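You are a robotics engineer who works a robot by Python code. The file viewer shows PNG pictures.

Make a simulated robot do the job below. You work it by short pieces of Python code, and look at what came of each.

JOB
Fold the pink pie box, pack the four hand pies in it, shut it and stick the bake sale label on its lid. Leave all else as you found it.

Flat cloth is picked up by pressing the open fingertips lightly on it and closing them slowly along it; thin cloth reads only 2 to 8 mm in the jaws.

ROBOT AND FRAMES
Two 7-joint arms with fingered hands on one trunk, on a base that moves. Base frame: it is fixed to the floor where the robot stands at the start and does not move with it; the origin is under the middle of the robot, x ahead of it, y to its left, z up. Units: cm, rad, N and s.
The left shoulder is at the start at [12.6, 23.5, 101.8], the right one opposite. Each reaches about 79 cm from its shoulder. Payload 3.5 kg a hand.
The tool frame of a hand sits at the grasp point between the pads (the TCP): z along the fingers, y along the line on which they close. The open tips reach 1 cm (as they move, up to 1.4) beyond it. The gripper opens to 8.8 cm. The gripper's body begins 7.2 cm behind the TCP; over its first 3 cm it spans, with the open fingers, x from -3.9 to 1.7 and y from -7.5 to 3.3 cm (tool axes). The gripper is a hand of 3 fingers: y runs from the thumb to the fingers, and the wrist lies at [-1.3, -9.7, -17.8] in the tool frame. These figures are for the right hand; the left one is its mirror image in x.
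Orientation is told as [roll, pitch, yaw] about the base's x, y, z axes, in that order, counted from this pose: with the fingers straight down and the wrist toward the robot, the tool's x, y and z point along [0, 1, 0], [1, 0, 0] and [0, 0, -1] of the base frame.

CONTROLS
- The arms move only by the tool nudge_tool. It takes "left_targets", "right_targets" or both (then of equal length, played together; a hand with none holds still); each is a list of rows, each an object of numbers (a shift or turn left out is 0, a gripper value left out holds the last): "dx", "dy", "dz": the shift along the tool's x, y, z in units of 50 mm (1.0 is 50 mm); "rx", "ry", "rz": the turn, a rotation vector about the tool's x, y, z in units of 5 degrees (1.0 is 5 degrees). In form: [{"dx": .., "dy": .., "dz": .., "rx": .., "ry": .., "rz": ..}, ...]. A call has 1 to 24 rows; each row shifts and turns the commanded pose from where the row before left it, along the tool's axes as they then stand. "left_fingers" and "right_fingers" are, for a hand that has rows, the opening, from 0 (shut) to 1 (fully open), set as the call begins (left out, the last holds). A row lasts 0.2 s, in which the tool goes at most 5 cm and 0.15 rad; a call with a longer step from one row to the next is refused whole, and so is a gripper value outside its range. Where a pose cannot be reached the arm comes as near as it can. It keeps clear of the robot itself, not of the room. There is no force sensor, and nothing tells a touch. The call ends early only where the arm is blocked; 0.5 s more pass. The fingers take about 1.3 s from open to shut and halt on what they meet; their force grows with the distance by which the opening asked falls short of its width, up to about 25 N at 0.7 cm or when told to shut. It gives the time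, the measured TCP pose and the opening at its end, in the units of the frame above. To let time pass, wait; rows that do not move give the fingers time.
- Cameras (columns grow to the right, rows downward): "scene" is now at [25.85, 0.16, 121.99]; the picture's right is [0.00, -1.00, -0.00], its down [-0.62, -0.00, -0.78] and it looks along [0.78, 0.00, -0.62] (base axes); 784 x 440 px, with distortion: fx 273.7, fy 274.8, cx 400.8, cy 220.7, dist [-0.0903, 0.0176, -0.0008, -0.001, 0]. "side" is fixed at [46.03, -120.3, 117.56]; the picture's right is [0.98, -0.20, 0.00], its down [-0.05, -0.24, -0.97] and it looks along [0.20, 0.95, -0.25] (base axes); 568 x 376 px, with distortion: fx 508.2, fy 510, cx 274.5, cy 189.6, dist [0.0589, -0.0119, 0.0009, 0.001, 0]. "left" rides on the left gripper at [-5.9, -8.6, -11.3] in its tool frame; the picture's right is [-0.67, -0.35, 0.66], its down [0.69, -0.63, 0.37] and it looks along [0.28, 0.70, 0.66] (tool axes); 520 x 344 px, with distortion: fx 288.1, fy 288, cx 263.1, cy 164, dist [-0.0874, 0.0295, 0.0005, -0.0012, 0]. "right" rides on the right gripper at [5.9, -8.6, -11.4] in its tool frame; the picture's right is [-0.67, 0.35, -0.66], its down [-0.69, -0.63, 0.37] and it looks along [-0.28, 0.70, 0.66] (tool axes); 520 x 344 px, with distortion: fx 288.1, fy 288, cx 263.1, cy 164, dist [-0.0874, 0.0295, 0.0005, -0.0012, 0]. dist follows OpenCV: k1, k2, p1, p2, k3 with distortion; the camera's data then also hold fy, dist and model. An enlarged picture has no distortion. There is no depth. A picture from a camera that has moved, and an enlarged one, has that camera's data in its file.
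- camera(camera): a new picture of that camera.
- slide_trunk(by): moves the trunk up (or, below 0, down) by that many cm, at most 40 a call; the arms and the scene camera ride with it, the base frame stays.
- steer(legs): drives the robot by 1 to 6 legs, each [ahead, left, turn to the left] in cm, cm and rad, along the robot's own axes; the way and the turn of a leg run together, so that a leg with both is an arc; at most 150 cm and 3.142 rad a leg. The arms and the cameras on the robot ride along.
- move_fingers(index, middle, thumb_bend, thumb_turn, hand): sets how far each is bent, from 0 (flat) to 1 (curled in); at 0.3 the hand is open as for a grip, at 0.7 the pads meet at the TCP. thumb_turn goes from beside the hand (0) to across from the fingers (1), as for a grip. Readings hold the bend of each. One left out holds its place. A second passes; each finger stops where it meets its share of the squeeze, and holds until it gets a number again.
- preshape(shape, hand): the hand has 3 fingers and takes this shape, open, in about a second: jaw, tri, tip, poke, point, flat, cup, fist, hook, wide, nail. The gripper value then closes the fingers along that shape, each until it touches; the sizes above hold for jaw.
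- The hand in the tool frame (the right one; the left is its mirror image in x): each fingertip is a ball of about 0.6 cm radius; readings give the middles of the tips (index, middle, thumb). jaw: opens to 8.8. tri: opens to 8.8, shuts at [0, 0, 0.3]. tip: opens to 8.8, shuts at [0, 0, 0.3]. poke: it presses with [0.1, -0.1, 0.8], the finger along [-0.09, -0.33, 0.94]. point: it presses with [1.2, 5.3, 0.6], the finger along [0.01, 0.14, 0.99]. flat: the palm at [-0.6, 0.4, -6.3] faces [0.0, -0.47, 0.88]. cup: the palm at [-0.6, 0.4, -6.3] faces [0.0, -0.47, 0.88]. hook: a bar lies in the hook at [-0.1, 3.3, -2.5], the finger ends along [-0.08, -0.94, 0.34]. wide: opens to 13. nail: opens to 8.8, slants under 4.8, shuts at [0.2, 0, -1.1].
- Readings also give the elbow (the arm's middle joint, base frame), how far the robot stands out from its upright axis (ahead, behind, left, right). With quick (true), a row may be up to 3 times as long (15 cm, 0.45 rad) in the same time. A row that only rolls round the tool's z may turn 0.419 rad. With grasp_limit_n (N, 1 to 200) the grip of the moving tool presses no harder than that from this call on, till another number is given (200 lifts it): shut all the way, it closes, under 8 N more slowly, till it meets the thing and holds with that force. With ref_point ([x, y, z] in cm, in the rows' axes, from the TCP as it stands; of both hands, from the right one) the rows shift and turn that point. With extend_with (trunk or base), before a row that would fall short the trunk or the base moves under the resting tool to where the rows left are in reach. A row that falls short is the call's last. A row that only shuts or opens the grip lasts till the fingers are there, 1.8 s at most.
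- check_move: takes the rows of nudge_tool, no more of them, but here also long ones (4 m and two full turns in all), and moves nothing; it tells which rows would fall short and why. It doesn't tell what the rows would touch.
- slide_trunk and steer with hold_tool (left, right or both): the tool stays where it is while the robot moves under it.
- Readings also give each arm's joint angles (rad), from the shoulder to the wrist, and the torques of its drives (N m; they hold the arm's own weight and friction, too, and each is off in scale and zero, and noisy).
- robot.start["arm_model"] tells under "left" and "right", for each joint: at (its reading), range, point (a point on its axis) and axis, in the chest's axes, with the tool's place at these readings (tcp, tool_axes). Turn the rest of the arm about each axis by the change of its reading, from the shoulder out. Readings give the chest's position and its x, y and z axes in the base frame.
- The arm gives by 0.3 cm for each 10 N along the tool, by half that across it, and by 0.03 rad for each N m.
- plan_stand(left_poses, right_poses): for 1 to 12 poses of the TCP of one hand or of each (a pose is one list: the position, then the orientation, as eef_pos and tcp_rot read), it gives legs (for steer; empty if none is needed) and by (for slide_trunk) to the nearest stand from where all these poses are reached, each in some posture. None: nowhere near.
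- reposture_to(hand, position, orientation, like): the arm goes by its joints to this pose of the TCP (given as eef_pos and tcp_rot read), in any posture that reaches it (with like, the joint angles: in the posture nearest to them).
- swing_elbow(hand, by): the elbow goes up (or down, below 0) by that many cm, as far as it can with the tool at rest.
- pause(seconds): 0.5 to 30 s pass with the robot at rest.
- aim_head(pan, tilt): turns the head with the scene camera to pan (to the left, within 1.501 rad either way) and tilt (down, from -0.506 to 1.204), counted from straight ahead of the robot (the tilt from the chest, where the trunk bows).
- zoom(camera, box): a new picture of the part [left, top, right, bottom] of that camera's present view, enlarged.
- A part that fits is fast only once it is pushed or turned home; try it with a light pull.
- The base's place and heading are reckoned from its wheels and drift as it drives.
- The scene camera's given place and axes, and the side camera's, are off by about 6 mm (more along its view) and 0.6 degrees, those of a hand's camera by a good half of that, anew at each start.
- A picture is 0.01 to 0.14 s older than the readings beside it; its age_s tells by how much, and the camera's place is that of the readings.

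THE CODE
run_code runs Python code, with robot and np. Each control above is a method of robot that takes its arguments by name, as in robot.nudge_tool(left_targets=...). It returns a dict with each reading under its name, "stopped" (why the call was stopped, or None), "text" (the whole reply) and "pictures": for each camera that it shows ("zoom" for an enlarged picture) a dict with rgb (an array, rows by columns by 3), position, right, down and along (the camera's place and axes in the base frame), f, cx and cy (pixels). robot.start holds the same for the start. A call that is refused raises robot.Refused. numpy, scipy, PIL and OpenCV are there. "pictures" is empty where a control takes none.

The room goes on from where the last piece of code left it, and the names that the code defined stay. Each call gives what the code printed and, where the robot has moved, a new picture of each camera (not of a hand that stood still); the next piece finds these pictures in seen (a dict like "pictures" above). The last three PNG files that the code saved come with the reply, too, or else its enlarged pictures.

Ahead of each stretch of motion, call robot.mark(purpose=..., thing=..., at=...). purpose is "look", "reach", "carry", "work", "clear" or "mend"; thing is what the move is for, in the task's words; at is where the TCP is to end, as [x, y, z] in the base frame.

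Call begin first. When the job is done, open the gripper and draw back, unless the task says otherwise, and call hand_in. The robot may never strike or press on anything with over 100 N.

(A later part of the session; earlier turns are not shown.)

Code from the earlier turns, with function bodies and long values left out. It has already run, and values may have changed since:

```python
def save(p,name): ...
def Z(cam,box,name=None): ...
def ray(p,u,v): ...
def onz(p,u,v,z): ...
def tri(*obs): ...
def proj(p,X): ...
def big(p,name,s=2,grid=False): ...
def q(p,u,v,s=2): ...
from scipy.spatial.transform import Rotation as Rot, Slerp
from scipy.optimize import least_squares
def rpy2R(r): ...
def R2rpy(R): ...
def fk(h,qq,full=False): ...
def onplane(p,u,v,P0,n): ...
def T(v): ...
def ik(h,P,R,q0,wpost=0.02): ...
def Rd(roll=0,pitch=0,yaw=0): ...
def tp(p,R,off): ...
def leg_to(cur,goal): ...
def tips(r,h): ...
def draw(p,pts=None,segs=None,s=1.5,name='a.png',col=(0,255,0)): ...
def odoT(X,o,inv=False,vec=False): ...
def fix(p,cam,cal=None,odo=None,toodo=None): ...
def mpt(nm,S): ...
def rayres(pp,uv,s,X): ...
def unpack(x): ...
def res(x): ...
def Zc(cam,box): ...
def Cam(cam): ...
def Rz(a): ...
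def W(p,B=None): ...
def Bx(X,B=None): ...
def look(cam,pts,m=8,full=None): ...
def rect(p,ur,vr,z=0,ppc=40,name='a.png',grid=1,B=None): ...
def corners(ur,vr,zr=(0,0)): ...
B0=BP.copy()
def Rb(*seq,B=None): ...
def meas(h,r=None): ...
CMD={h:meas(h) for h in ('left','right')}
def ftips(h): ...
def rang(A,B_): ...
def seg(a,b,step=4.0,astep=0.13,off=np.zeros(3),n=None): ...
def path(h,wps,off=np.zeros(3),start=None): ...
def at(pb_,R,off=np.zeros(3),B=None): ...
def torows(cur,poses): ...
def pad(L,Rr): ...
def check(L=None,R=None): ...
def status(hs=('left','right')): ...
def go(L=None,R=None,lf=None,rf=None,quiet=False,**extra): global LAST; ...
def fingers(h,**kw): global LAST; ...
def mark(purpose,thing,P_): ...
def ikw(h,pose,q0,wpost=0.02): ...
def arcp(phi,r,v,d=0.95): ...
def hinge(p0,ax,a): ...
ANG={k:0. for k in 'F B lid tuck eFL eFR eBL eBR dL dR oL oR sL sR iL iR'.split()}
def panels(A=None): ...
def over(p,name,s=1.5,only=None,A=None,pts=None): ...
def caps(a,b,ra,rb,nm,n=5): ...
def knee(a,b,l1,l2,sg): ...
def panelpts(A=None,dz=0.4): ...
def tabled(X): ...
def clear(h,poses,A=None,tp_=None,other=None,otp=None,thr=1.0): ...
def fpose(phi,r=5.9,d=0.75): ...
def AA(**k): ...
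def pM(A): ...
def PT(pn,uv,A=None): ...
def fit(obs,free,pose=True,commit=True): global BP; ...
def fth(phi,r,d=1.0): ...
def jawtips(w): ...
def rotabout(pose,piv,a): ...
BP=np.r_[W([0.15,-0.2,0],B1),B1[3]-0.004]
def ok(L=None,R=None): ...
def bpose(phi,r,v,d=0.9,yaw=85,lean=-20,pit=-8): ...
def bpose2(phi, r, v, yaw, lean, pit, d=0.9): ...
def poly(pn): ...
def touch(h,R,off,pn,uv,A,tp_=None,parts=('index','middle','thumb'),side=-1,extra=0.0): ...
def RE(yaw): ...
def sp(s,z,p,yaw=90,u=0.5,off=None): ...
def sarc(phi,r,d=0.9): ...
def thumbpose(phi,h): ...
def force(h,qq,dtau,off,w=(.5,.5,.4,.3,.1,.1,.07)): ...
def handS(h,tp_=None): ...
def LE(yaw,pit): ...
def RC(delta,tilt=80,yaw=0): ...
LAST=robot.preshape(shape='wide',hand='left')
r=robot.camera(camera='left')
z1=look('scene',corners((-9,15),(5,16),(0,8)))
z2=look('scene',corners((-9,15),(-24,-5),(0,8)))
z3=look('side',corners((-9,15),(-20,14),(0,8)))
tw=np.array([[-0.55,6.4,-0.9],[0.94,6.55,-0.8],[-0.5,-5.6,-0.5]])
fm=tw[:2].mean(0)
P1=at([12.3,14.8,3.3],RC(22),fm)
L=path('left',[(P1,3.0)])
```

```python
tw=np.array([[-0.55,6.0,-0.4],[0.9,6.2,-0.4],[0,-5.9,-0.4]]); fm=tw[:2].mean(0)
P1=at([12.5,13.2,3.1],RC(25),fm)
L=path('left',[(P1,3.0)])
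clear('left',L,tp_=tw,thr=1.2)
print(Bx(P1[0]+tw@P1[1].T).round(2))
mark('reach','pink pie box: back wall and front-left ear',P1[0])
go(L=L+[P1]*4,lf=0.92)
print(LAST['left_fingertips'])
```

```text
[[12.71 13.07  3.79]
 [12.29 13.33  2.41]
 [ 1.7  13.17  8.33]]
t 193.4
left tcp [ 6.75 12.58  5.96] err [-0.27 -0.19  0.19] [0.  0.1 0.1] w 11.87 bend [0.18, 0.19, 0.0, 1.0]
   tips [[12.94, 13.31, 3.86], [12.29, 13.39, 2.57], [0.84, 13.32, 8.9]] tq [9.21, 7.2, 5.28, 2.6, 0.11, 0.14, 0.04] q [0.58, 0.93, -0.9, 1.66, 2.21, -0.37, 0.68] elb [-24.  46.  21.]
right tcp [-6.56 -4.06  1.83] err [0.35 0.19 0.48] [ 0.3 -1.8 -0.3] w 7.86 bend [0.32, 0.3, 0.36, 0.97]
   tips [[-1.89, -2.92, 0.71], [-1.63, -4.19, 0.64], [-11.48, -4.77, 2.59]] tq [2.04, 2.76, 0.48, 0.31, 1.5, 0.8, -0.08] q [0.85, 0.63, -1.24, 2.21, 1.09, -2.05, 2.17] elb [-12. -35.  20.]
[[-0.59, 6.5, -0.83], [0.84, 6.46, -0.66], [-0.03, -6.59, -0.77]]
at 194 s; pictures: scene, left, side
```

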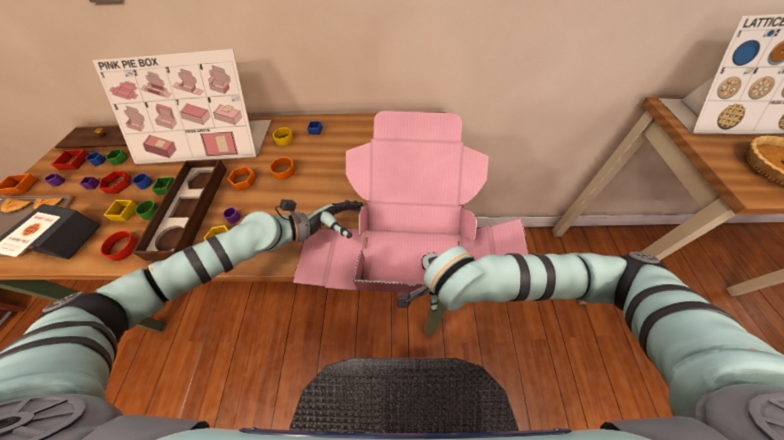

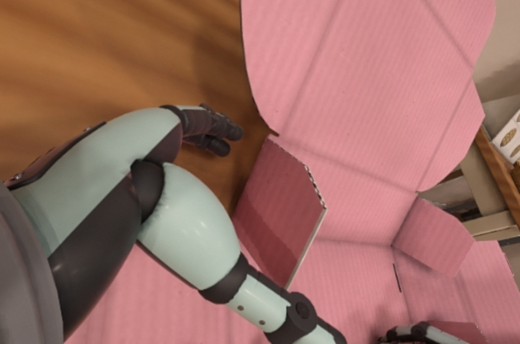

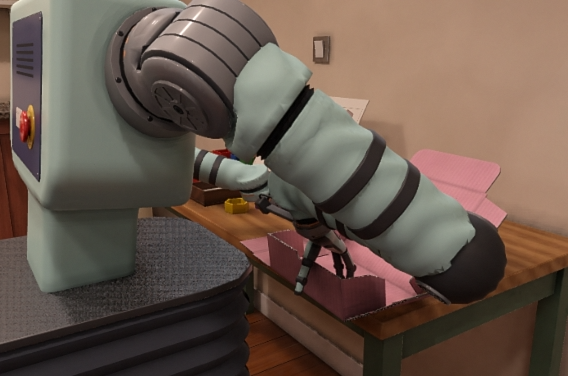

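```python
tw=np.array([[-0.59,6.25,-0.65],[0.84,6.25,-0.55],[-0.03,-6.3,-0.6]]); fm=tw[:2].mean(0)
Bs=[46,54,62,70,78,84,87.5]; ds=[25,24,23,21,19,17,16]
poses=[];As=[]
for b,d in zip(Bs,ds):
    A=AA(B=b); p_=touch('left',RC(d),fm,'B',(7.62+5.5,9.8),A,tp_=tw,parts=('index','middle'),extra=0.25 if b==46 else 0)
    poses.append(p_);As.append(A); print(b,Bx(p_[0]+tw@p_[1].T).round(2).tolist())
clear('left',poses,As,tp_=tw,thr=0.8)
# thumb touch-down
for d in (14,12,10,8,7,6,5):
    A=AA(B=87.5,F=92); p_=touch('left',RC(d),fm,'B',(7.62+5.5,9.8),A,tp_=tw,parts=('index','middle'))
    print(d,Bx(p_[0]+tw@p_[1].T).round(2).tolist()); clear('left',[p_],A,tp_=tw,thr=0.8)
```

```text
46 [[13.09, 9.73, 3.3], [12.48, 9.87, 2.01], [1.48, 9.77, 8.1]]
54 [[12.36, 9.73, 4.22], [11.78, 9.87, 2.91], [0.67, 9.77, 8.81]]
62 [[11.7, 9.73, 4.86], [11.14, 9.87, 3.55], [-0.07, 9.77, 9.25]]
70 [[10.95, 9.73, 5.4], [10.44, 9.87, 4.07], [-0.97, 9.77, 9.37]]
78 [[10.12, 9.73, 5.81], [9.66, 9.87, 4.47], [-1.92, 9.77, 9.37]]
84 [[9.5, 9.73, 6.04], [9.09, 9.87, 4.67], [-2.66, 9.77, 9.17]]
87.5 [[9.18, 9.73, 6.13], [8.79, 9.87, 4.76], [-3.03, 9.77, 9.05]]
  left 0 {'index/eBL': 0.45, 'index/B': 0.56, 'index/dL': 0.72}
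  left 1 {'index/eBL': 0.26, 'index/B': 0.32, 'index/dL': 0.53}
  left 2 {'index/B': 0.27, 'index/eBL': 0.33, 'index/dL': 0.46, 'middle/eBL': 0.73}
  left 3 {'index/B': 0.28, 'index/eBL': 0.33, 'index/dL': 0.42, 'middle/eBL': 0.56, 'middle/B': 0.63}
  left 4 {'index/B': 0.3, 'middle/eBL': 0.39, 'index/dL': 0.39, 'middle/B': 0.46}
  left 5 {'middle/eBL': 0.3, 'index/eBL': 0.34, 'index/B': 0.35, 'middle/B': 0.37, 'index/dL': 0.4}
  left 6 {'middle/eBL': 0.3, 'middle/B': 0.37, 'index/eBL': 0.4, 'index/B': 0.42, 'index/dL': 0.44}
14 [[9.14, 9.73, 6.14], [8.8, 9.87, 4.75], [-3.17, 9.77, 8.63]]
  left 0 {'middle/eBL': 0.3, 'index/eBL': 0.35, 'index/B': 0.36, 'middle/B': 0.37, 'index/dL': 0.41}
12 [[9.11, 9.73, 6.14], [8.82, 9.87, 4.75], [-3.28, 9.77, 8.21]]
  left 0 {'index/eBL': 0.31, 'middle/eBL': 0.31, 'index/B': 0.32, 'middle/B': 0.38, 'index/dL': 0.39}
10 [[9.13, 9.73, 6.15], [8.88, 9.87, 4.74], [-3.33, 9.77, 7.77]]
  left 0 {'index/eBL': 0.31, 'index/B': 0.32, 'middle/eBL': 0.37, 'index/dL': 0.39, 'middle/B': 0.44, 'thumb/eFL': 0.77}
8 [[9.14, 9.73, 6.15], [8.94, 9.87, 4.74], [-3.36, 9.77, 7.34]]
  left 0 {'index/B': 0.3, 'thumb/eFL': 0.37, 'index/dL': 0.4, 'middle/eBL': 0.43, 'middle/B': 0.5}
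7 [[9.15, 9.73, 6.15], [8.97, 9.87, 4.73], [-3.38, 9.77, 7.12]]
  left 0 {'thumb/eFL': 0.17, 'index/B': 0.3, 'index/dL': 0.4, 'middle/eBL': 0.46, 'middle/B': 0.53}
6 [[9.15, 9.73, 6.15], [9.01, 9.87, 4.73], [-3.38, 9.77, 6.91]]
  left 0 {'thumb/eFL': -0.02, 'index/B': 0.29, 'index/dL': 0.4, 'middle/eBL': 0.49, 'middle/B': 0.56}
5 [[9.16, 9.73, 6.15], [9.04, 9.87, 4.73], [-3.39, 9.77, 6.69]]
  left 0 {'thumb/eFL': -0.21, 'index/B': 0.29, 'index/dL': 0.41, 'middle/eBL': 0.52, 'middle/B': 0.59}
at 194 s; pictures: none, as the robot has not moved
```

```python
def cl(d,u,h,v=9.8): return at([u,v,h],RC(d),fm)
wps=[(cl(25,12.8,2.75),2.0),(cl(24,12.0,3.55),1.2),(cl(23,11.3,4.2),1.2),(cl(21,10.55,4.75),1.2),(cl(19,9.75,5.15),1.2),(cl(16,9.1,5.35),1.2),(cl(12,8.85,5.45),1.2),(cl(8,8.85,5.45),1.0)]
CMD['left']=meas('left')
L=path('left',wps,off=fm)
if ok(L):
    mark('work','pink pie box: stand the back wall up',L[-1][0])
    go(L=L+[L[-1]]*2,lf=0.875)
    print(LAST['left_fingertips'])
    ANG['B']=87
    pl=Cam('left'); over(pl,'a_left.png',2)
    z1=look('scene',corners((-9,12),(-16,18),(0,8))); over(z1,'a1.png',1.5)
    z3=look('side',corners((-9,15),(-20,14),(0,8))); over(z3,'a3.png',1.6)
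```

```text
check n=9: every row is in reach
t 198.7
left tcp [2.87 9.37 6.33] err [ 0.2   0.19 -0.01] [ 0.   0.5 -0.3] w 11.37 bend [0.21, 0.23, 0.01, 1.0]
   tips [[9.07, 9.77, 6.03], [8.79, 9.84, 4.59], [-3.02, 9.86, 7.27]] tq [5.65, 4.12, 2.38, 4.61, 0.03, -0.62, -0.05] q [0.34, 0.78, -0.71, 1.79, 2.02, -0.29, 0.39] elb [-29.  44.  16.]
right tcp [-6.56 -4.05  1.82] err [0.36 0.2  0.47] [ 0.  -1.8 -0.4] w 7.86 bend [0.32, 0.3, 0.36, 0.97]
   tips [[-1.89, -2.93, 0.69], [-1.63, -4.19, 0.63], [-11.48, -4.75, 2.58]] tq [2.02, 2.09, 0.32, 0.16, 1.4, 0.92, -0.07] q [0.85, 0.63, -1.24, 2.21, 1.09, -2.05, 2.17] elb [-12. -35.  20.]
[[-0.53, 6.18, -0.53], [0.92, 6.11, -0.34], [0.02, -5.96, -0.46]]
at 203 s; pictures: scene, right, left, side, a_left.png, a1.png, a3.png
```

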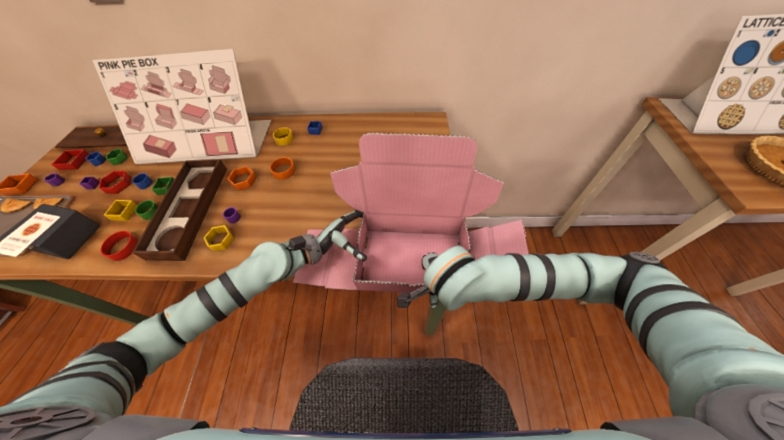

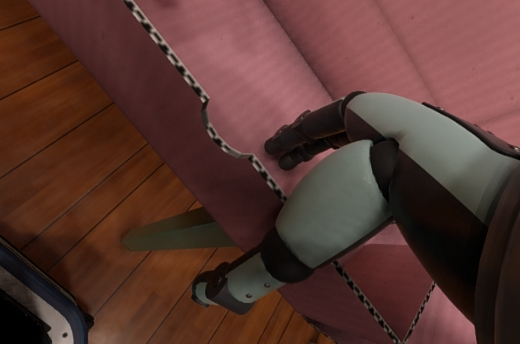

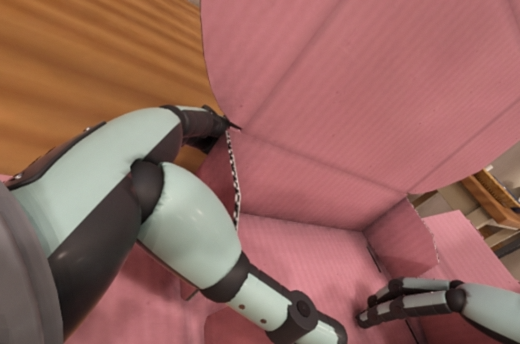

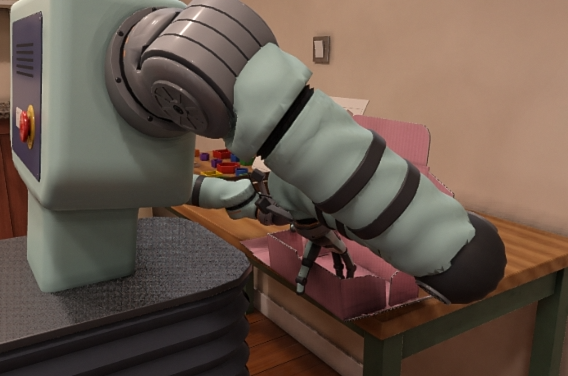

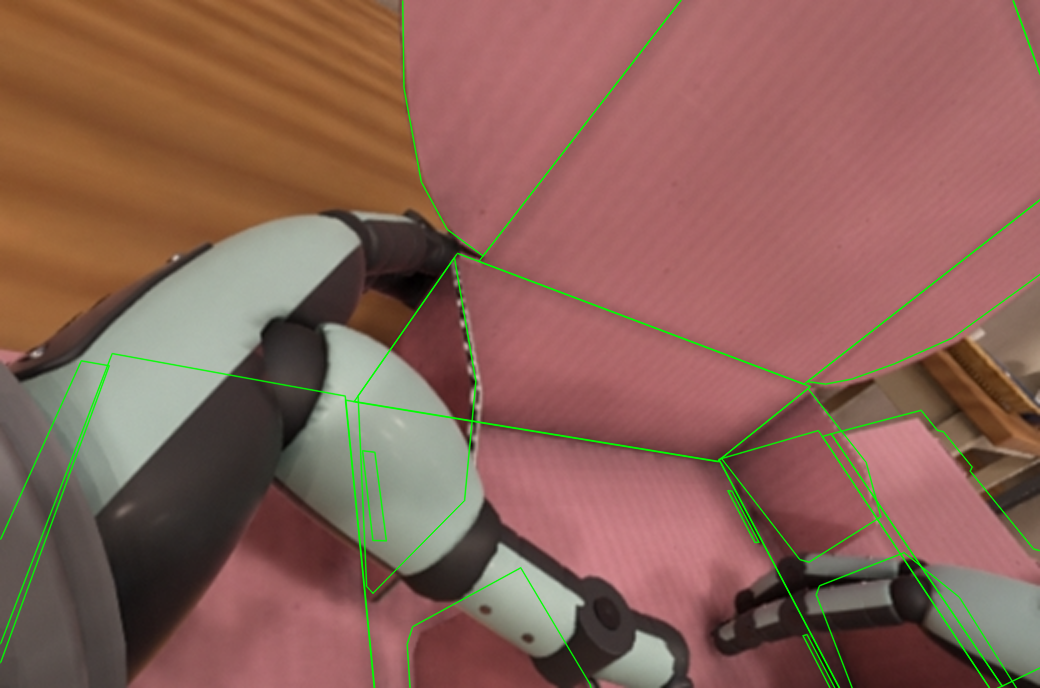

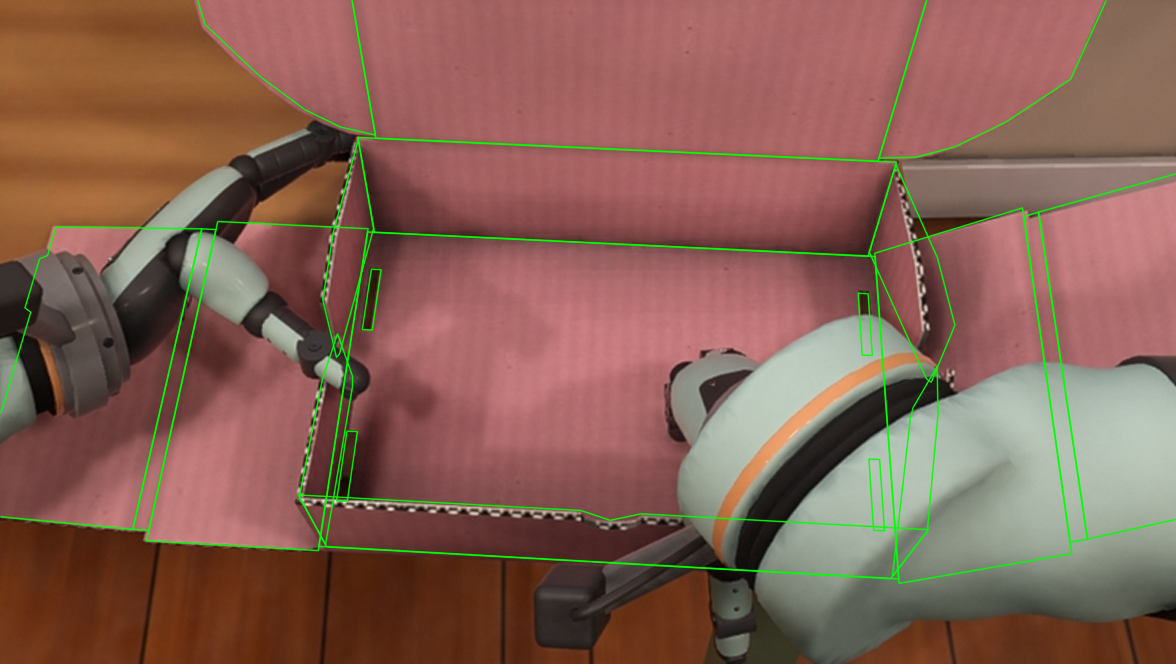

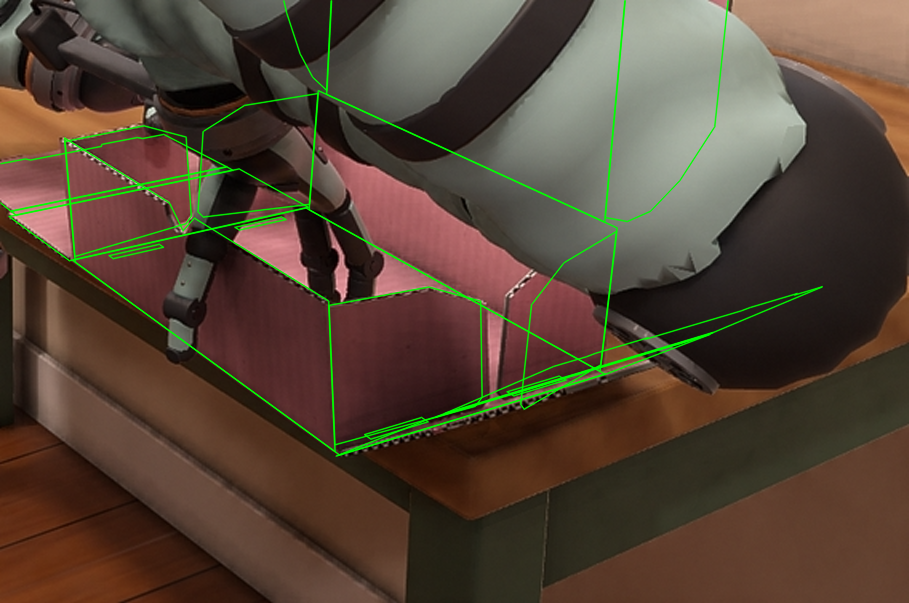

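```python
tw=np.array([[-0.55,6.55,-0.8],[0.88,6.5,-0.62],[0,-6.55,-0.75]]); fm=tw[:2].mean(0)
Pa=cl(9,8.85,5.35,9.8); Pb=cl(4,8.85,5.3,9.8)
print(Bx(Pa[0]+tw@Pa[1].T).round(2),Bx(Pb[0]+tw@Pb[1].T).round(2))
L=seg(CMD['left'],Pa,n=3)+[Pa]+seg(Pa,Pb,n=3,off=fm)+[Pb]*2
tq0=np.array(LAST['left_joint torques'])
mark('work','pink pie box: hold the front wall up by its ear',Pb[0])
go(L=L,lf=0.925)
print(LAST['left_fingertips'])
pl=Cam('left'); over(pl,'a_left.png',2,A=AA(F=90))
z1=look('scene',corners((-9,12),(-16,18),(0,8))); over(z1,'a1.png',1.5,A=AA(F=90))
z3=look('side',corners((-9,15),(-20,14),(0,8))); over(z3,'a3.png',1.6,A=AA(F=90))
```

```text
[[ 8.99  9.76  6.06]
 [ 8.71  9.84  4.64]
 [-4.04  9.81  7.56]] [[ 8.93  9.76  6.02]
 [ 8.77  9.84  4.58]
 [-4.18  9.81  6.38]]
t 205.7
left tcp [2.58 9.39 5.98] err [0.23 0.32 0.19] [ 0.2  1.4 -0.2] w 12.15 bend [0.19, 0.19, 0.02, 1.0]
   tips [[9.12, 10.09, 5.96], [9.11, 10.14, 4.66], [-3.85, 10.13, 7.34]] tq [0.6, 6.4, -1.74, 0.94, -1.31, -1.76, -0.84] q [0.28, 0.73, -0.64, 1.78, 2.03, -0.34, 0.3] elb [-30.  43.  15.]
right tcp [-6.59 -4.09  2.1 ] err [0.32 0.16 0.75] [ 0.1 -1.7 -0.3] w 7.95 bend [0.32, 0.3, 0.35, 0.97]
   tips [[-1.93, -2.96, 0.97], [-1.67, -4.22, 0.91], [-11.51, -4.81, 2.87]] tq [2.03, 2.6, 0.32, -0.14, 1.35, 0.84, -0.05] q [0.85, 0.63, -1.24, 2.2, 1.09, -2.05, 2.17] elb [-12. -35.  20.]
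[[-0.46, 6.51, -0.81], [0.83, 6.63, -0.63], [-0.61, -6.53, -0.84]]
at 210 s; pictures: scene, right, left, side, a_left.png, a1.png, a3.png
```

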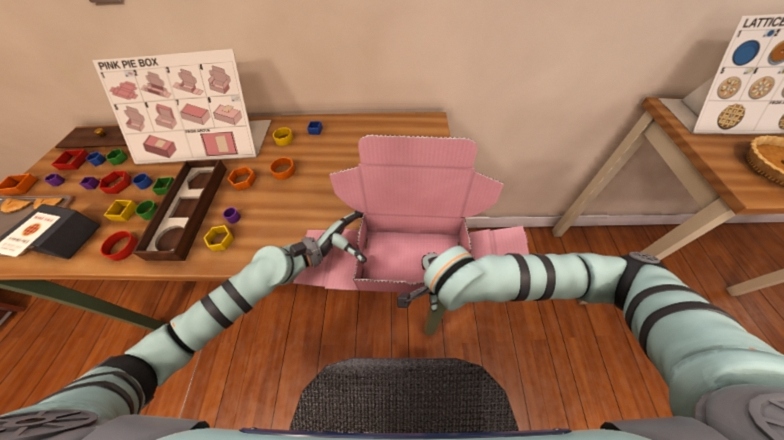

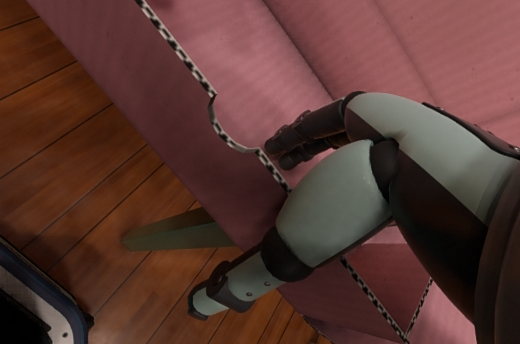

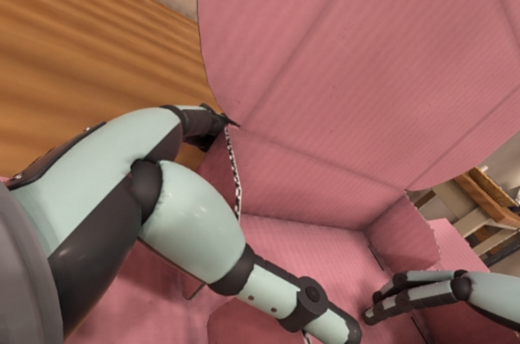

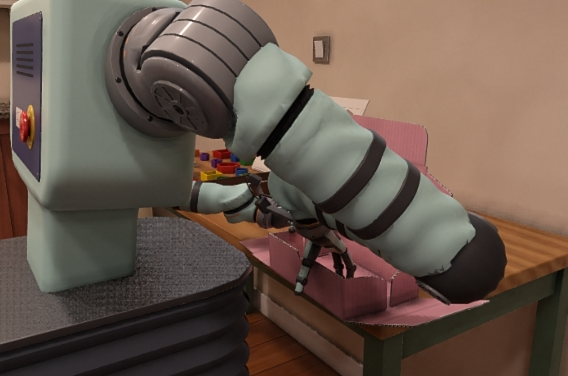

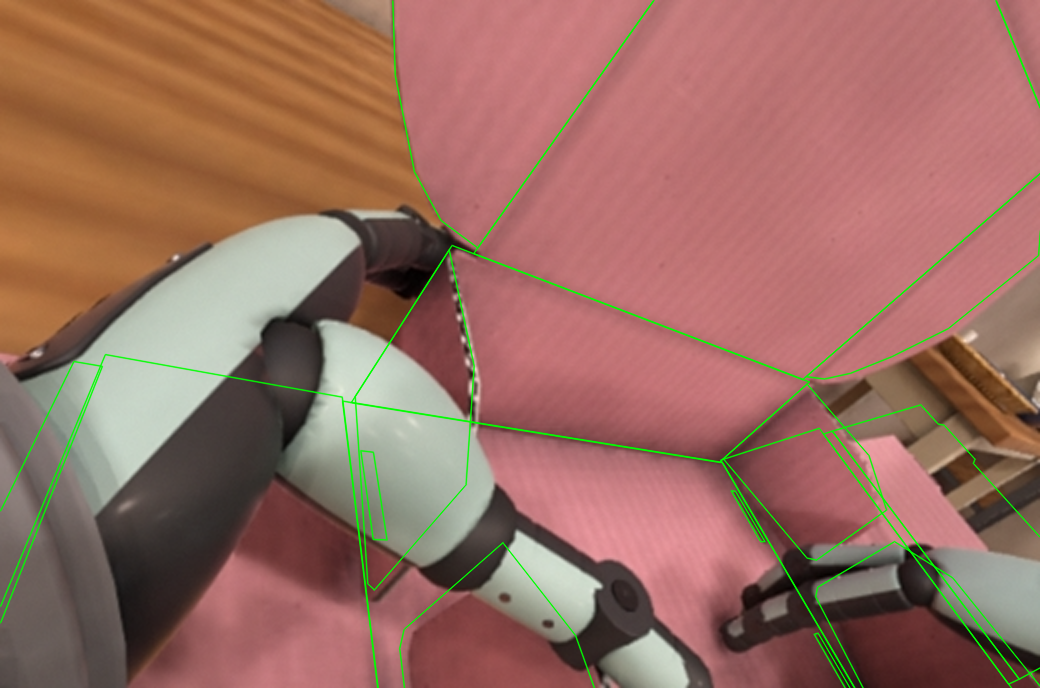

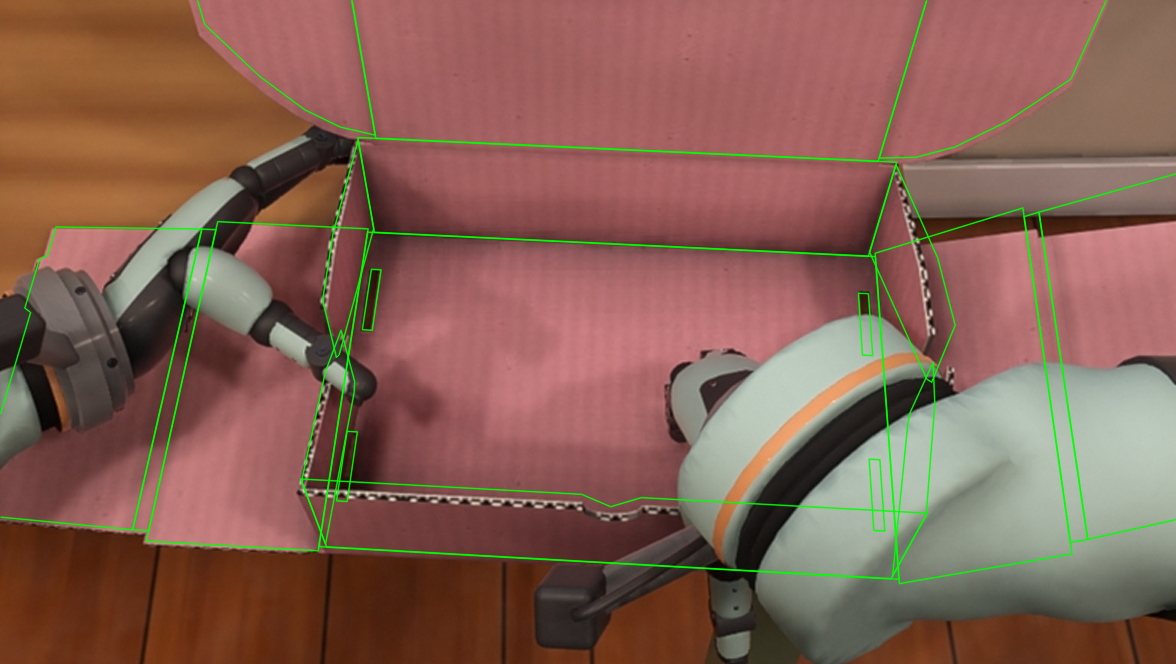

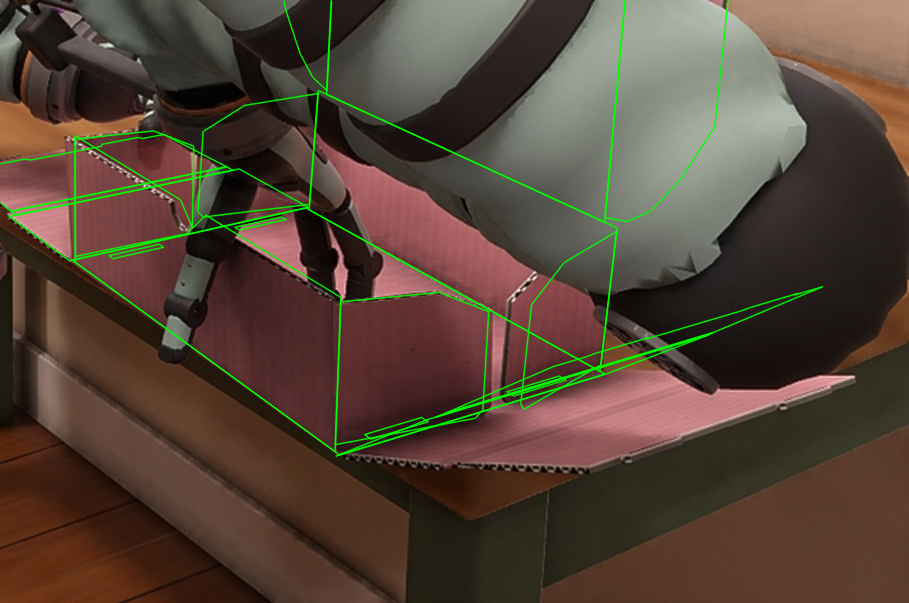

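```python
ANG.update(F=88.5,oR=20,eBR=80,eFR=80,eFL=90,B=87.5)
fit([(z3,1.6,[('iR',(-7.08,-26.5),(592,468)),('iR',(7.08,-26.5),(855,376)),('oR',(-7.8,-18.95),(447,464)),('F',(-14.75,-11.5),(338,300)),('F',(-14.75,11.5),(70,139)),('eFR',(-12.97,-18.7),(490,310))]),
     (z1,1.5,[('F',(-14.75,11.5),(303,488)),('B',(14.72,11.5),(358,140)),('B',(14.72,-11.5),(896,165)),('oL',(-7.8,18.95),(146,541)),('iL',(7.08,26.5),(55,228)),('oR',(7.8,-18.95),(1025,232))])],['F','B','oR','iR','eFR'],pose=False)
tj=jawtips(6.2); fr=tj[:2].mean(0); th=tj[2]; print(tj)
def rp(s,z,p,yaw=90,u=-0.5,off=None): return at([u,-11.82+s,z],Rb('y',-p,'z',yaw),fr if off is None else off)
CMD['right']=meas('right')
w=[(at([-5.8,-4.3,6],Rb('y',9,'z',10)),4.3),(at([-4.8,-5.5,9.6],Rb('y',3,'z',17)),4),(at([-3.5,-14,11],Rb('y',-10,'z',42)),4.5),(rp(-13,12.5,30,70,-1.5),4.5),(rp(-17.5,8,55,84),4.5),(rp(-16.8,3.2,72,90),4)]
R=path('right',w)
print(len(R)); clear('right',R[:3],thr=1.2); print('--'); clear('right',R[3:],tp_=tj,thr=1.5)
ok(None,R)
qq=np.array(LAST['right_joint angles'])
for p_ in R[::2]:
    qq,e1,e2=ikw('right',p_,qq); P_,R_,pts,axs=fk('right',qq,True); print(qq.round(2),round(e1,2),round(e2,2))
```

```text
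pose in T [-12.63 -14.4    0.  ] rot -4.1 {'F': 87.7, 'B': 88.3, 'oR': 22.7, 'iR': 2.0, 'eFR': 77.3} res [0.26 0.1  0.31 0.14 0.15 0.02 0.17 0.05 0.02 0.02 0.08 0.43]
[[ 0.51   3.665  0.581]
 [-0.87   3.665  0.531]
 [ 0.    -3.708  0.431]]
19
--
check n=19: right hand would fall short: row 19 (row 19: the arm is stretched; short by 1.2 cm and 0.07 rad; the last pose is in reach with the trunk moved by -10.0 cm; with extend_with the robot looks for a place from which the rows are in reach)
[ 0.92  0.66 -1.19  2.27  1.22 -2.11  2.18] 0.0 0.0
[ 0.94  0.76 -1.14  2.38  1.16 -2.03  2.04] 0.0 0.0
[ 0.7   0.97 -0.93  2.48  0.94 -1.62  1.5 ] 0.0 0.0
[ 0.55  1.26 -0.82  2.48  0.83 -1.03  1.05] 0.0 0.0
[ 0.56  1.62 -0.99  2.36  0.75 -0.22  0.63] 0.0 0.0
[ 0.67  1.74 -1.23  2.13  0.11  0.46  0.79] 0.0 0.0
[ 0.6   1.63 -1.23  1.81 -0.06  0.99  0.54] 0.0 0.0
[ 0.58  1.4  -1.23  1.41 -0.25  1.51  0.32] 0.0 0.0
[ 0.6   1.1  -1.24  0.95 -0.5   2.05  0.07] 0.0 0.0
[ 0.61  0.72 -1.02  0.35 -1.25  2.83 -0.44] 0.71 0.04
at 212 s; pictures: scene, side
```

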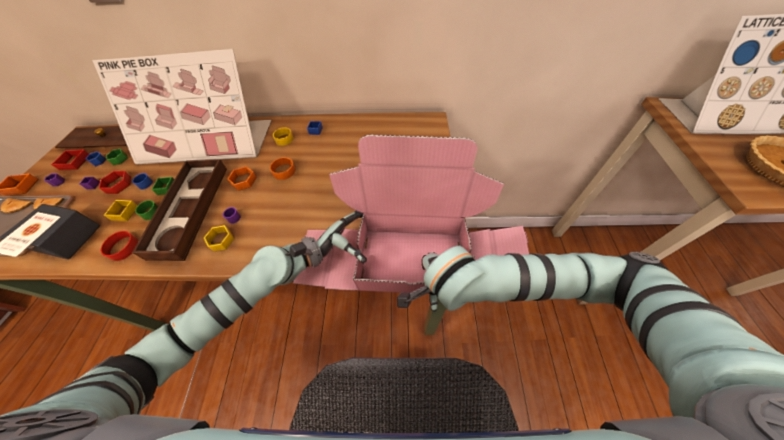

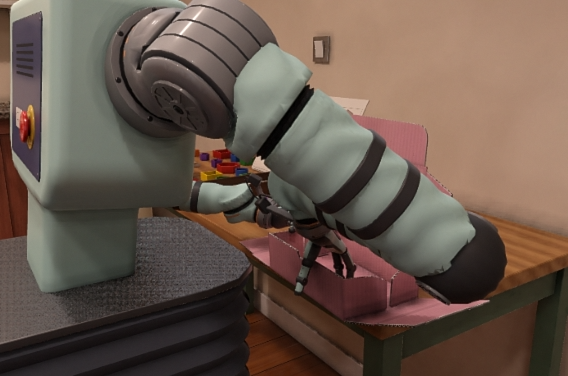

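```python
def arcp(thd,r,o=0.9):
    t=np.radians(thd); return (-r*np.cos(t)-o*np.sin(t), r*np.sin(t)-o*np.cos(t))
def chain(h,poses,every=1,qq=None):
    qq=np.array(LAST[h+'_joint angles']) if qq is None else qq
    for i,p_ in enumerate(poses):
        qq,e1,e2=ikw(h,p_,qq)
        if i%every==0 or i==len(poses)-1: print(i,qq.round(2),round(e1,2),round(e2,2))
    return qq
for yw,p0 in ((80,48),):
    w=[(at([-5.8,-4.3,6],Rb('y',9,'z',10)),4.3),(at([-4.8,-5.5,9.6],Rb('y',3,'z',17)),4),(at([-3.5,-14,11],Rb('y',-10,'z',42)),4.5),(rp(-13,11.5,28,65,-1.5),4.5),(rp(-15.6,7.5,42,76,-1),4.5),(rp(-15.2,4.2,p0,yw,-1),4),(rp(-12.8,4.2,p0+2,yw+2,-0.8),3)]
    R=path('right',w,off=fr); n1=len(R)
    w2=[(rp(*arcp(t,13.2),p,y),2.5) for t,p,y in ((35,54,85),(50,58,88),(65,62,90),(80,62,90),(92,62,90))]+[(rp(2.5,12.3,62),2)]
    T=np.array([-1.0,5.6])
    w3=[(rp(*T,p,off=th),2) for p in (50,30,0)]
    R2=path('right',w2,off=fr,start=R[-1]); R3=path('right',w3,off=th,start=R2[-1])
    print(len(R),len(R2),len(R3))
    clear('right',R[3:],tp_=tj,thr=1.2)
    chain('right',R+R2+R3,2)
    ok(None,R+R2+R3)
```

```text
16 12 10
  right 12 {'middle/iR': -0.07, 'index/iR': -0.05}
0 [ 0.92  0.66 -1.19  2.27  1.22 -2.11  2.18] 0.0 0.0
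2 [ 0.94  0.76 -1.14  2.38  1.16 -2.03  2.04] 0.0 0.0
4 [ 0.66  0.96 -0.9   2.48  0.94 -1.64  1.48] 0.0 0.0
6 [ 0.25  0.95 -0.43  2.47  1.04 -1.31  0.76] 0.0 0.0
8 [-0.08  1.12 -0.12  2.3   1.53 -0.8  -0.13] 0.0 0.0
10 [-0.18  0.96  0.14  2.    2.26 -1.15 -0.84] 0.0 0.0
12 [-0.07  0.85  0.11  1.7   2.56 -1.44 -1.08] 0.0 0.0
14 [ 0.1   0.74  0.01  1.27  2.83 -1.82 -1.23] 0.0 0.0
16 [ 0.15  0.66  0.02  1.28  2.83 -1.88 -1.16] 0.0 0.0
18 [ 0.19  0.56  0.12  1.32  2.83 -2.01 -0.99] 0.0 0.0
20 [ 0.21  0.46  0.18  1.37  2.83 -2.08 -0.87] 0.0 0.0
22 [ 0.22  0.39  0.18  1.45  2.78 -2.04 -0.83] 0.0 0.0
24 [ 0.22  0.33  0.17  1.53  2.69 -1.97 -0.82] 0.0 0.0
26 [ 0.22  0.27  0.15  1.56  2.6  -1.93 -0.83] 0.0 0.0
28 [ 0.23  0.25  0.12  1.61  2.46 -1.88 -0.8 ] 0.0 0.0
30 [ 0.24  0.28  0.07  1.73  2.24 -1.85 -0.69] 0.0 0.0
32 [ 0.28  0.32 -0.01  1.84  2.04 -1.84 -0.53] 0.0 0.0
34 [ 0.34  0.37 -0.11  1.9   1.89 -1.88 -0.37] 0.0 0.0
36 [ 0.41  0.41 -0.23  1.94  1.77 -1.95 -0.2 ] 0.0 0.0
37 [ 0.45  0.42 -0.29  1.94  1.73 -2.   -0.11] 0.0 0.0
check n=38: every row is in reach
at 214 s; pictures: scene, side
```

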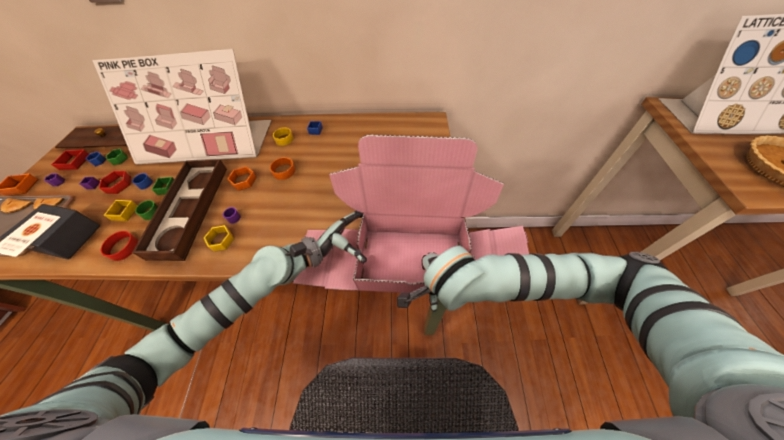

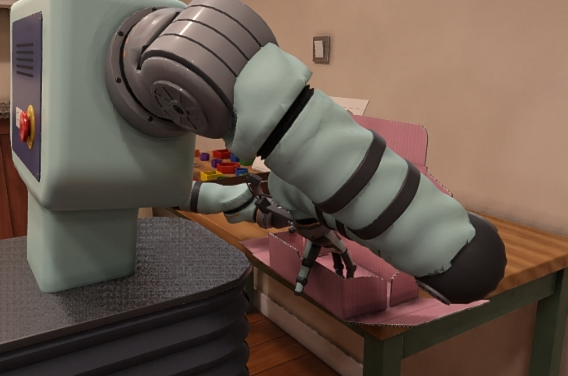

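```python
w=[(at([-5.8,-4.3,6],Rb('y',9,'z',10)),4.3),(at([-4.8,-5.5,9.6],Rb('y',3,'z',17)),4),(at([-3.5,-14,11],Rb('y',-10,'z',42)),4.5),(rp(-13,11.5,28,65,-1.5),4.5),(rp(-16.4,7.5,42,76,-1),4.5),(rp(-16.2,4.2,48,80,-1),4)]
R=path('right',w,off=fr)
clear('right',R,thr=1.3)
if ok(None,R):
    mark('reach','pink pie box: right side wall',R[-1][0])
    go(R=R)
    pr=Cam('right'); over(pr,'a_right.png',2)
    z1=look('scene',corners((-9,12),(-28,18),(0,8))); over(z1,'a1.png',1.5)
    z3=look('side',corners((-9,15),(-26,14),(0,8))); over(z3,'a3.png',1.6)
```

```text
check n=15: every row is in reach
t 220.2
left tcp [2.48 9.12 5.91] err [0.14 0.05 0.12] [ 0.2  0.9 -0.3] w 11.9 bend [0.19, 0.21, 0.0, 1.0]
   tips [[8.97, 9.67, 6.11], [8.75, 9.75, 4.65], [-3.96, 9.87, 7.21]] tq [2.85, 5.34, 1.52, 1.75, -0.52, -0.78, -0.41] q [0.27, 0.72, -0.64, 1.78, 2.04, -0.34, 0.28] elb [-31.  42.  14.]
right tcp [ -1.78 -30.97   0.86] err [-0.1  -0.16 -0.99] [ 0.2  1.9 -0. ] w 7.92 bend [0.32, 0.3, 0.35, 0.97]
   tips [[-1.52, -27.48, 4.33], [-0.17, -27.47, 4.32], [-2.46, -34.17, -2.96]] tq [4.92, 10.0, 3.18, -0.59, 0.21, 0.51, -0.01] q [0.75, 1.28, -1.61, 1.25, -0.11, 1.59, 0.11] elb [-20. -50.  30.]
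at 224 s; pictures: scene, right, side, a_right.png, a1.png, a3.png
```

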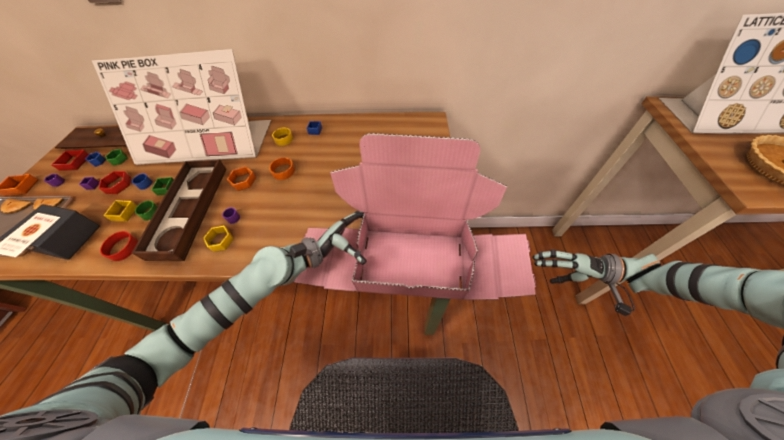

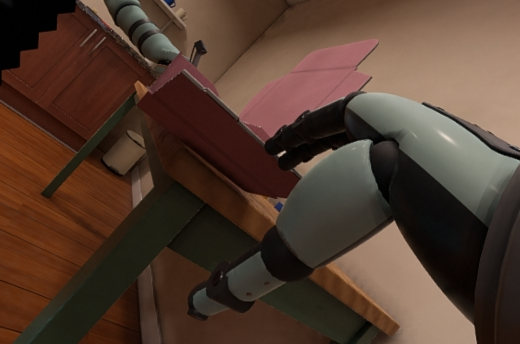

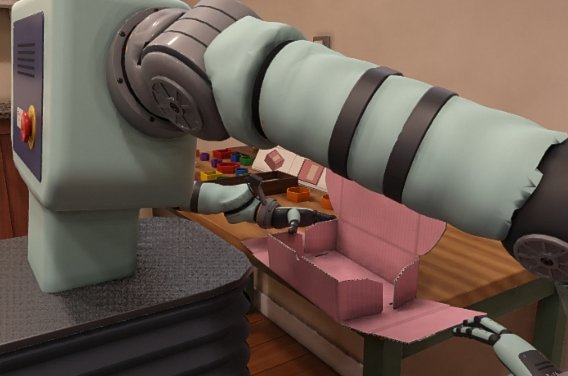

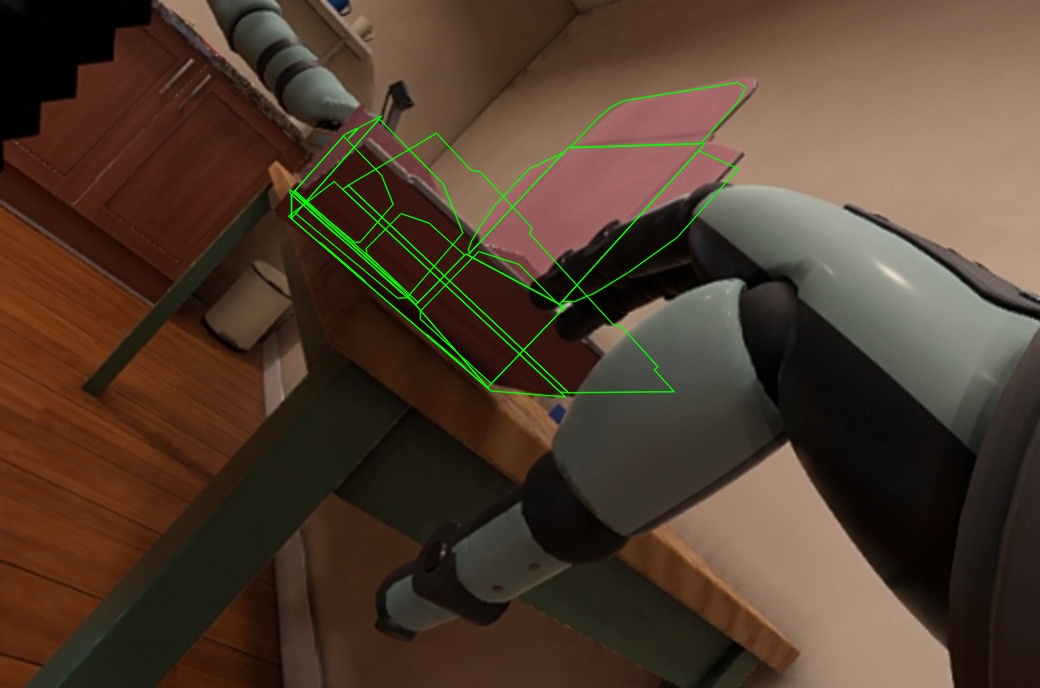

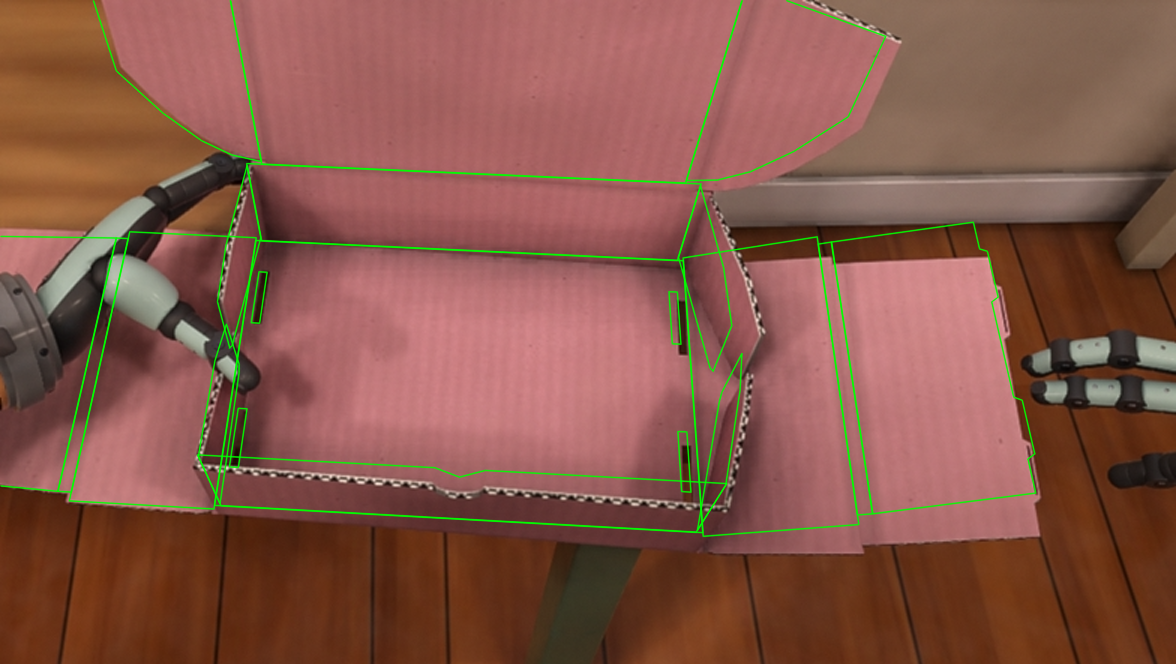

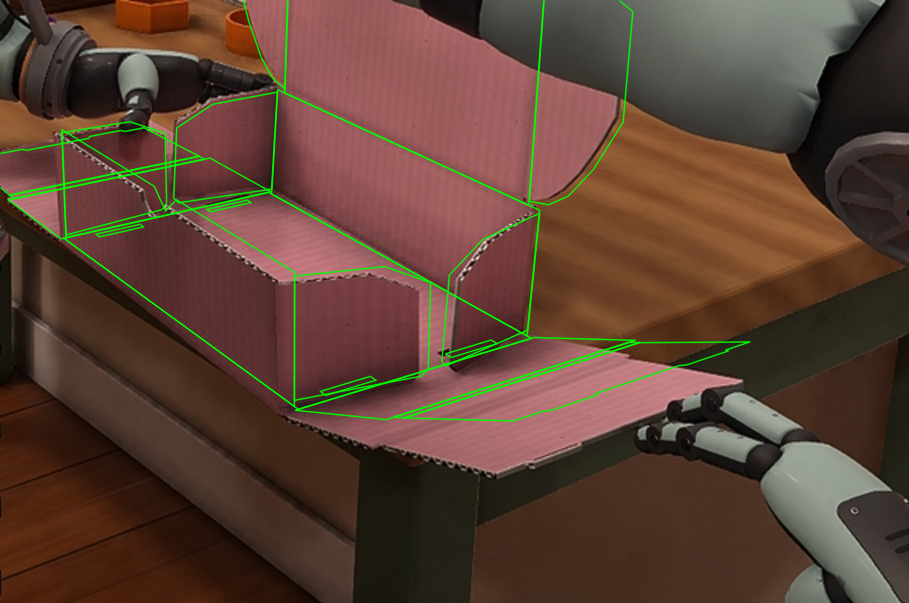

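```python
def fit6(obs,free,commit=False):
    global BP
    def un(x):
        A=dict(ANG); A.update(zip(free,x[6:])); return BP+[x[0],x[1],0,x[2]],A,Rot.from_rotvec([x[3],x[4],0]).as_matrix(),x[5]
    def f(x):
        B,A,T_,dz=un(x); M=pM(A); out=[]
        for p,s,ls in obs:
            for pn,uv,px in ls: out.append(rayres(p,px,s,W(T_@(M[pn]@np.r_[uv[0],uv[1],uv[2] if len(uv)>2 else 0,1])[:3]+[0,0,dz],B)))
        return np.r_[np.concatenate(out),1e-3*x[:6],1e-4*(x[6:]-x0[6:])]
    x0=np.r_[np.zeros(6),[ANG[k] for k in free]]; s_=least_squares(f,x0); B,A,T_,dz=un(s_.x); n=sum(len(o[2]) for o in obs)
    print('pose in T',Bx(B[:3],B0).round(2),'rot',round(np.degrees(B[3]-B0[3]),1),'tilt u,v',np.degrees(s_.x[3:5]).round(1),'dz',round(dz,2),{k:round(float(A[k]),1) for k in free},'res',np.linalg.norm(s_.fun[:3*n].reshape(-1,3),axis=1).round(2))
    if commit: BP=B; ANG.update(A)
obs=[(z3,1.6,[('iR',(-7.08,-26.5),(494,472)),('iR',(7.08,-26.5),(744,381)),('oR',(-7.8,-18.95),(374,444)),('oR',(7.8,-18.95),(629,355)),('F',(-14.75,-11.5),(281,283)),('F',(-14.75,11.5),(59,134)),('eFR',(-12.97,-18.7),(420,288)),('eBR',(12.97,-18.7),(457,280)),('B',(14.72,-11.5),(534,214)),('B',(14.72,11.5),(277,88)),('base',(7.62,11.5),(272,190)),('base',(-7.62,-11.7),(282,414))]),
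     (z1,1.5,[('F',(-14.75,11.5),(199,463)),('F',(-14.75,-11.5),(727,507)),('B',(14.72,11.5),(250,164)),('B',(14.72,-11.5),(708,192)),('oL',(-7.8,18.95),(68,501)),('oR',(7.8,-18.95),(829,257)),('oR',(-7.8,-18.95),(862,552)),('iR',(-7.08,-26.5),(1040,536)),('iR',(7.08,-26.5),(988,258)),('eBR',(12.97,-18.7),(760,332)),('eFR',(-12.97,-18.7),(749,374)),('base',(7.62,-11.5),(690,266))])]
fit6(obs,['F','B','oR','iR','eFR','eBR'])
fit(obs,['F','B','oR','iR','eFR','eBR'],commit=False)
```

```text
pose in T [-13.11 -14.57   0.  ] rot -5.6 tilt u,v [-0. -2.] dz 0.04 {'F': 88.7, 'B': 86.4, 'oR': 17.4, 'iR': 0.1, 'eFR': 76.4, 'eBR': 71.7} res [0.12 0.02 0.16 0.02 0.17 0.13 0.12 0.04 0.23 0.12 0.09 0.12 0.09 0.09 0.15 0.15 0.12 0.04 0.05 0.07 0.07 0.1  0.09 0.28]
pose in T [-13.19 -14.57   0.  ] rot -5.5 {'F': 87.0, 'B': 86.6, 'oR': 17.9, 'iR': -0.9, 'eFR': 76.2, 'eBR': 72.1} res [0.28 0.24 0.28 0.24 0.35 0.28 0.06 0.12 0.11 0.28 0.4  0.09 0.13 0.14 0.2  0.13 0.07 0.11 0.1  0.22 0.12 0.1  0.14 0.49]
at 224 s; pictures: none, as the robot has not moved
```

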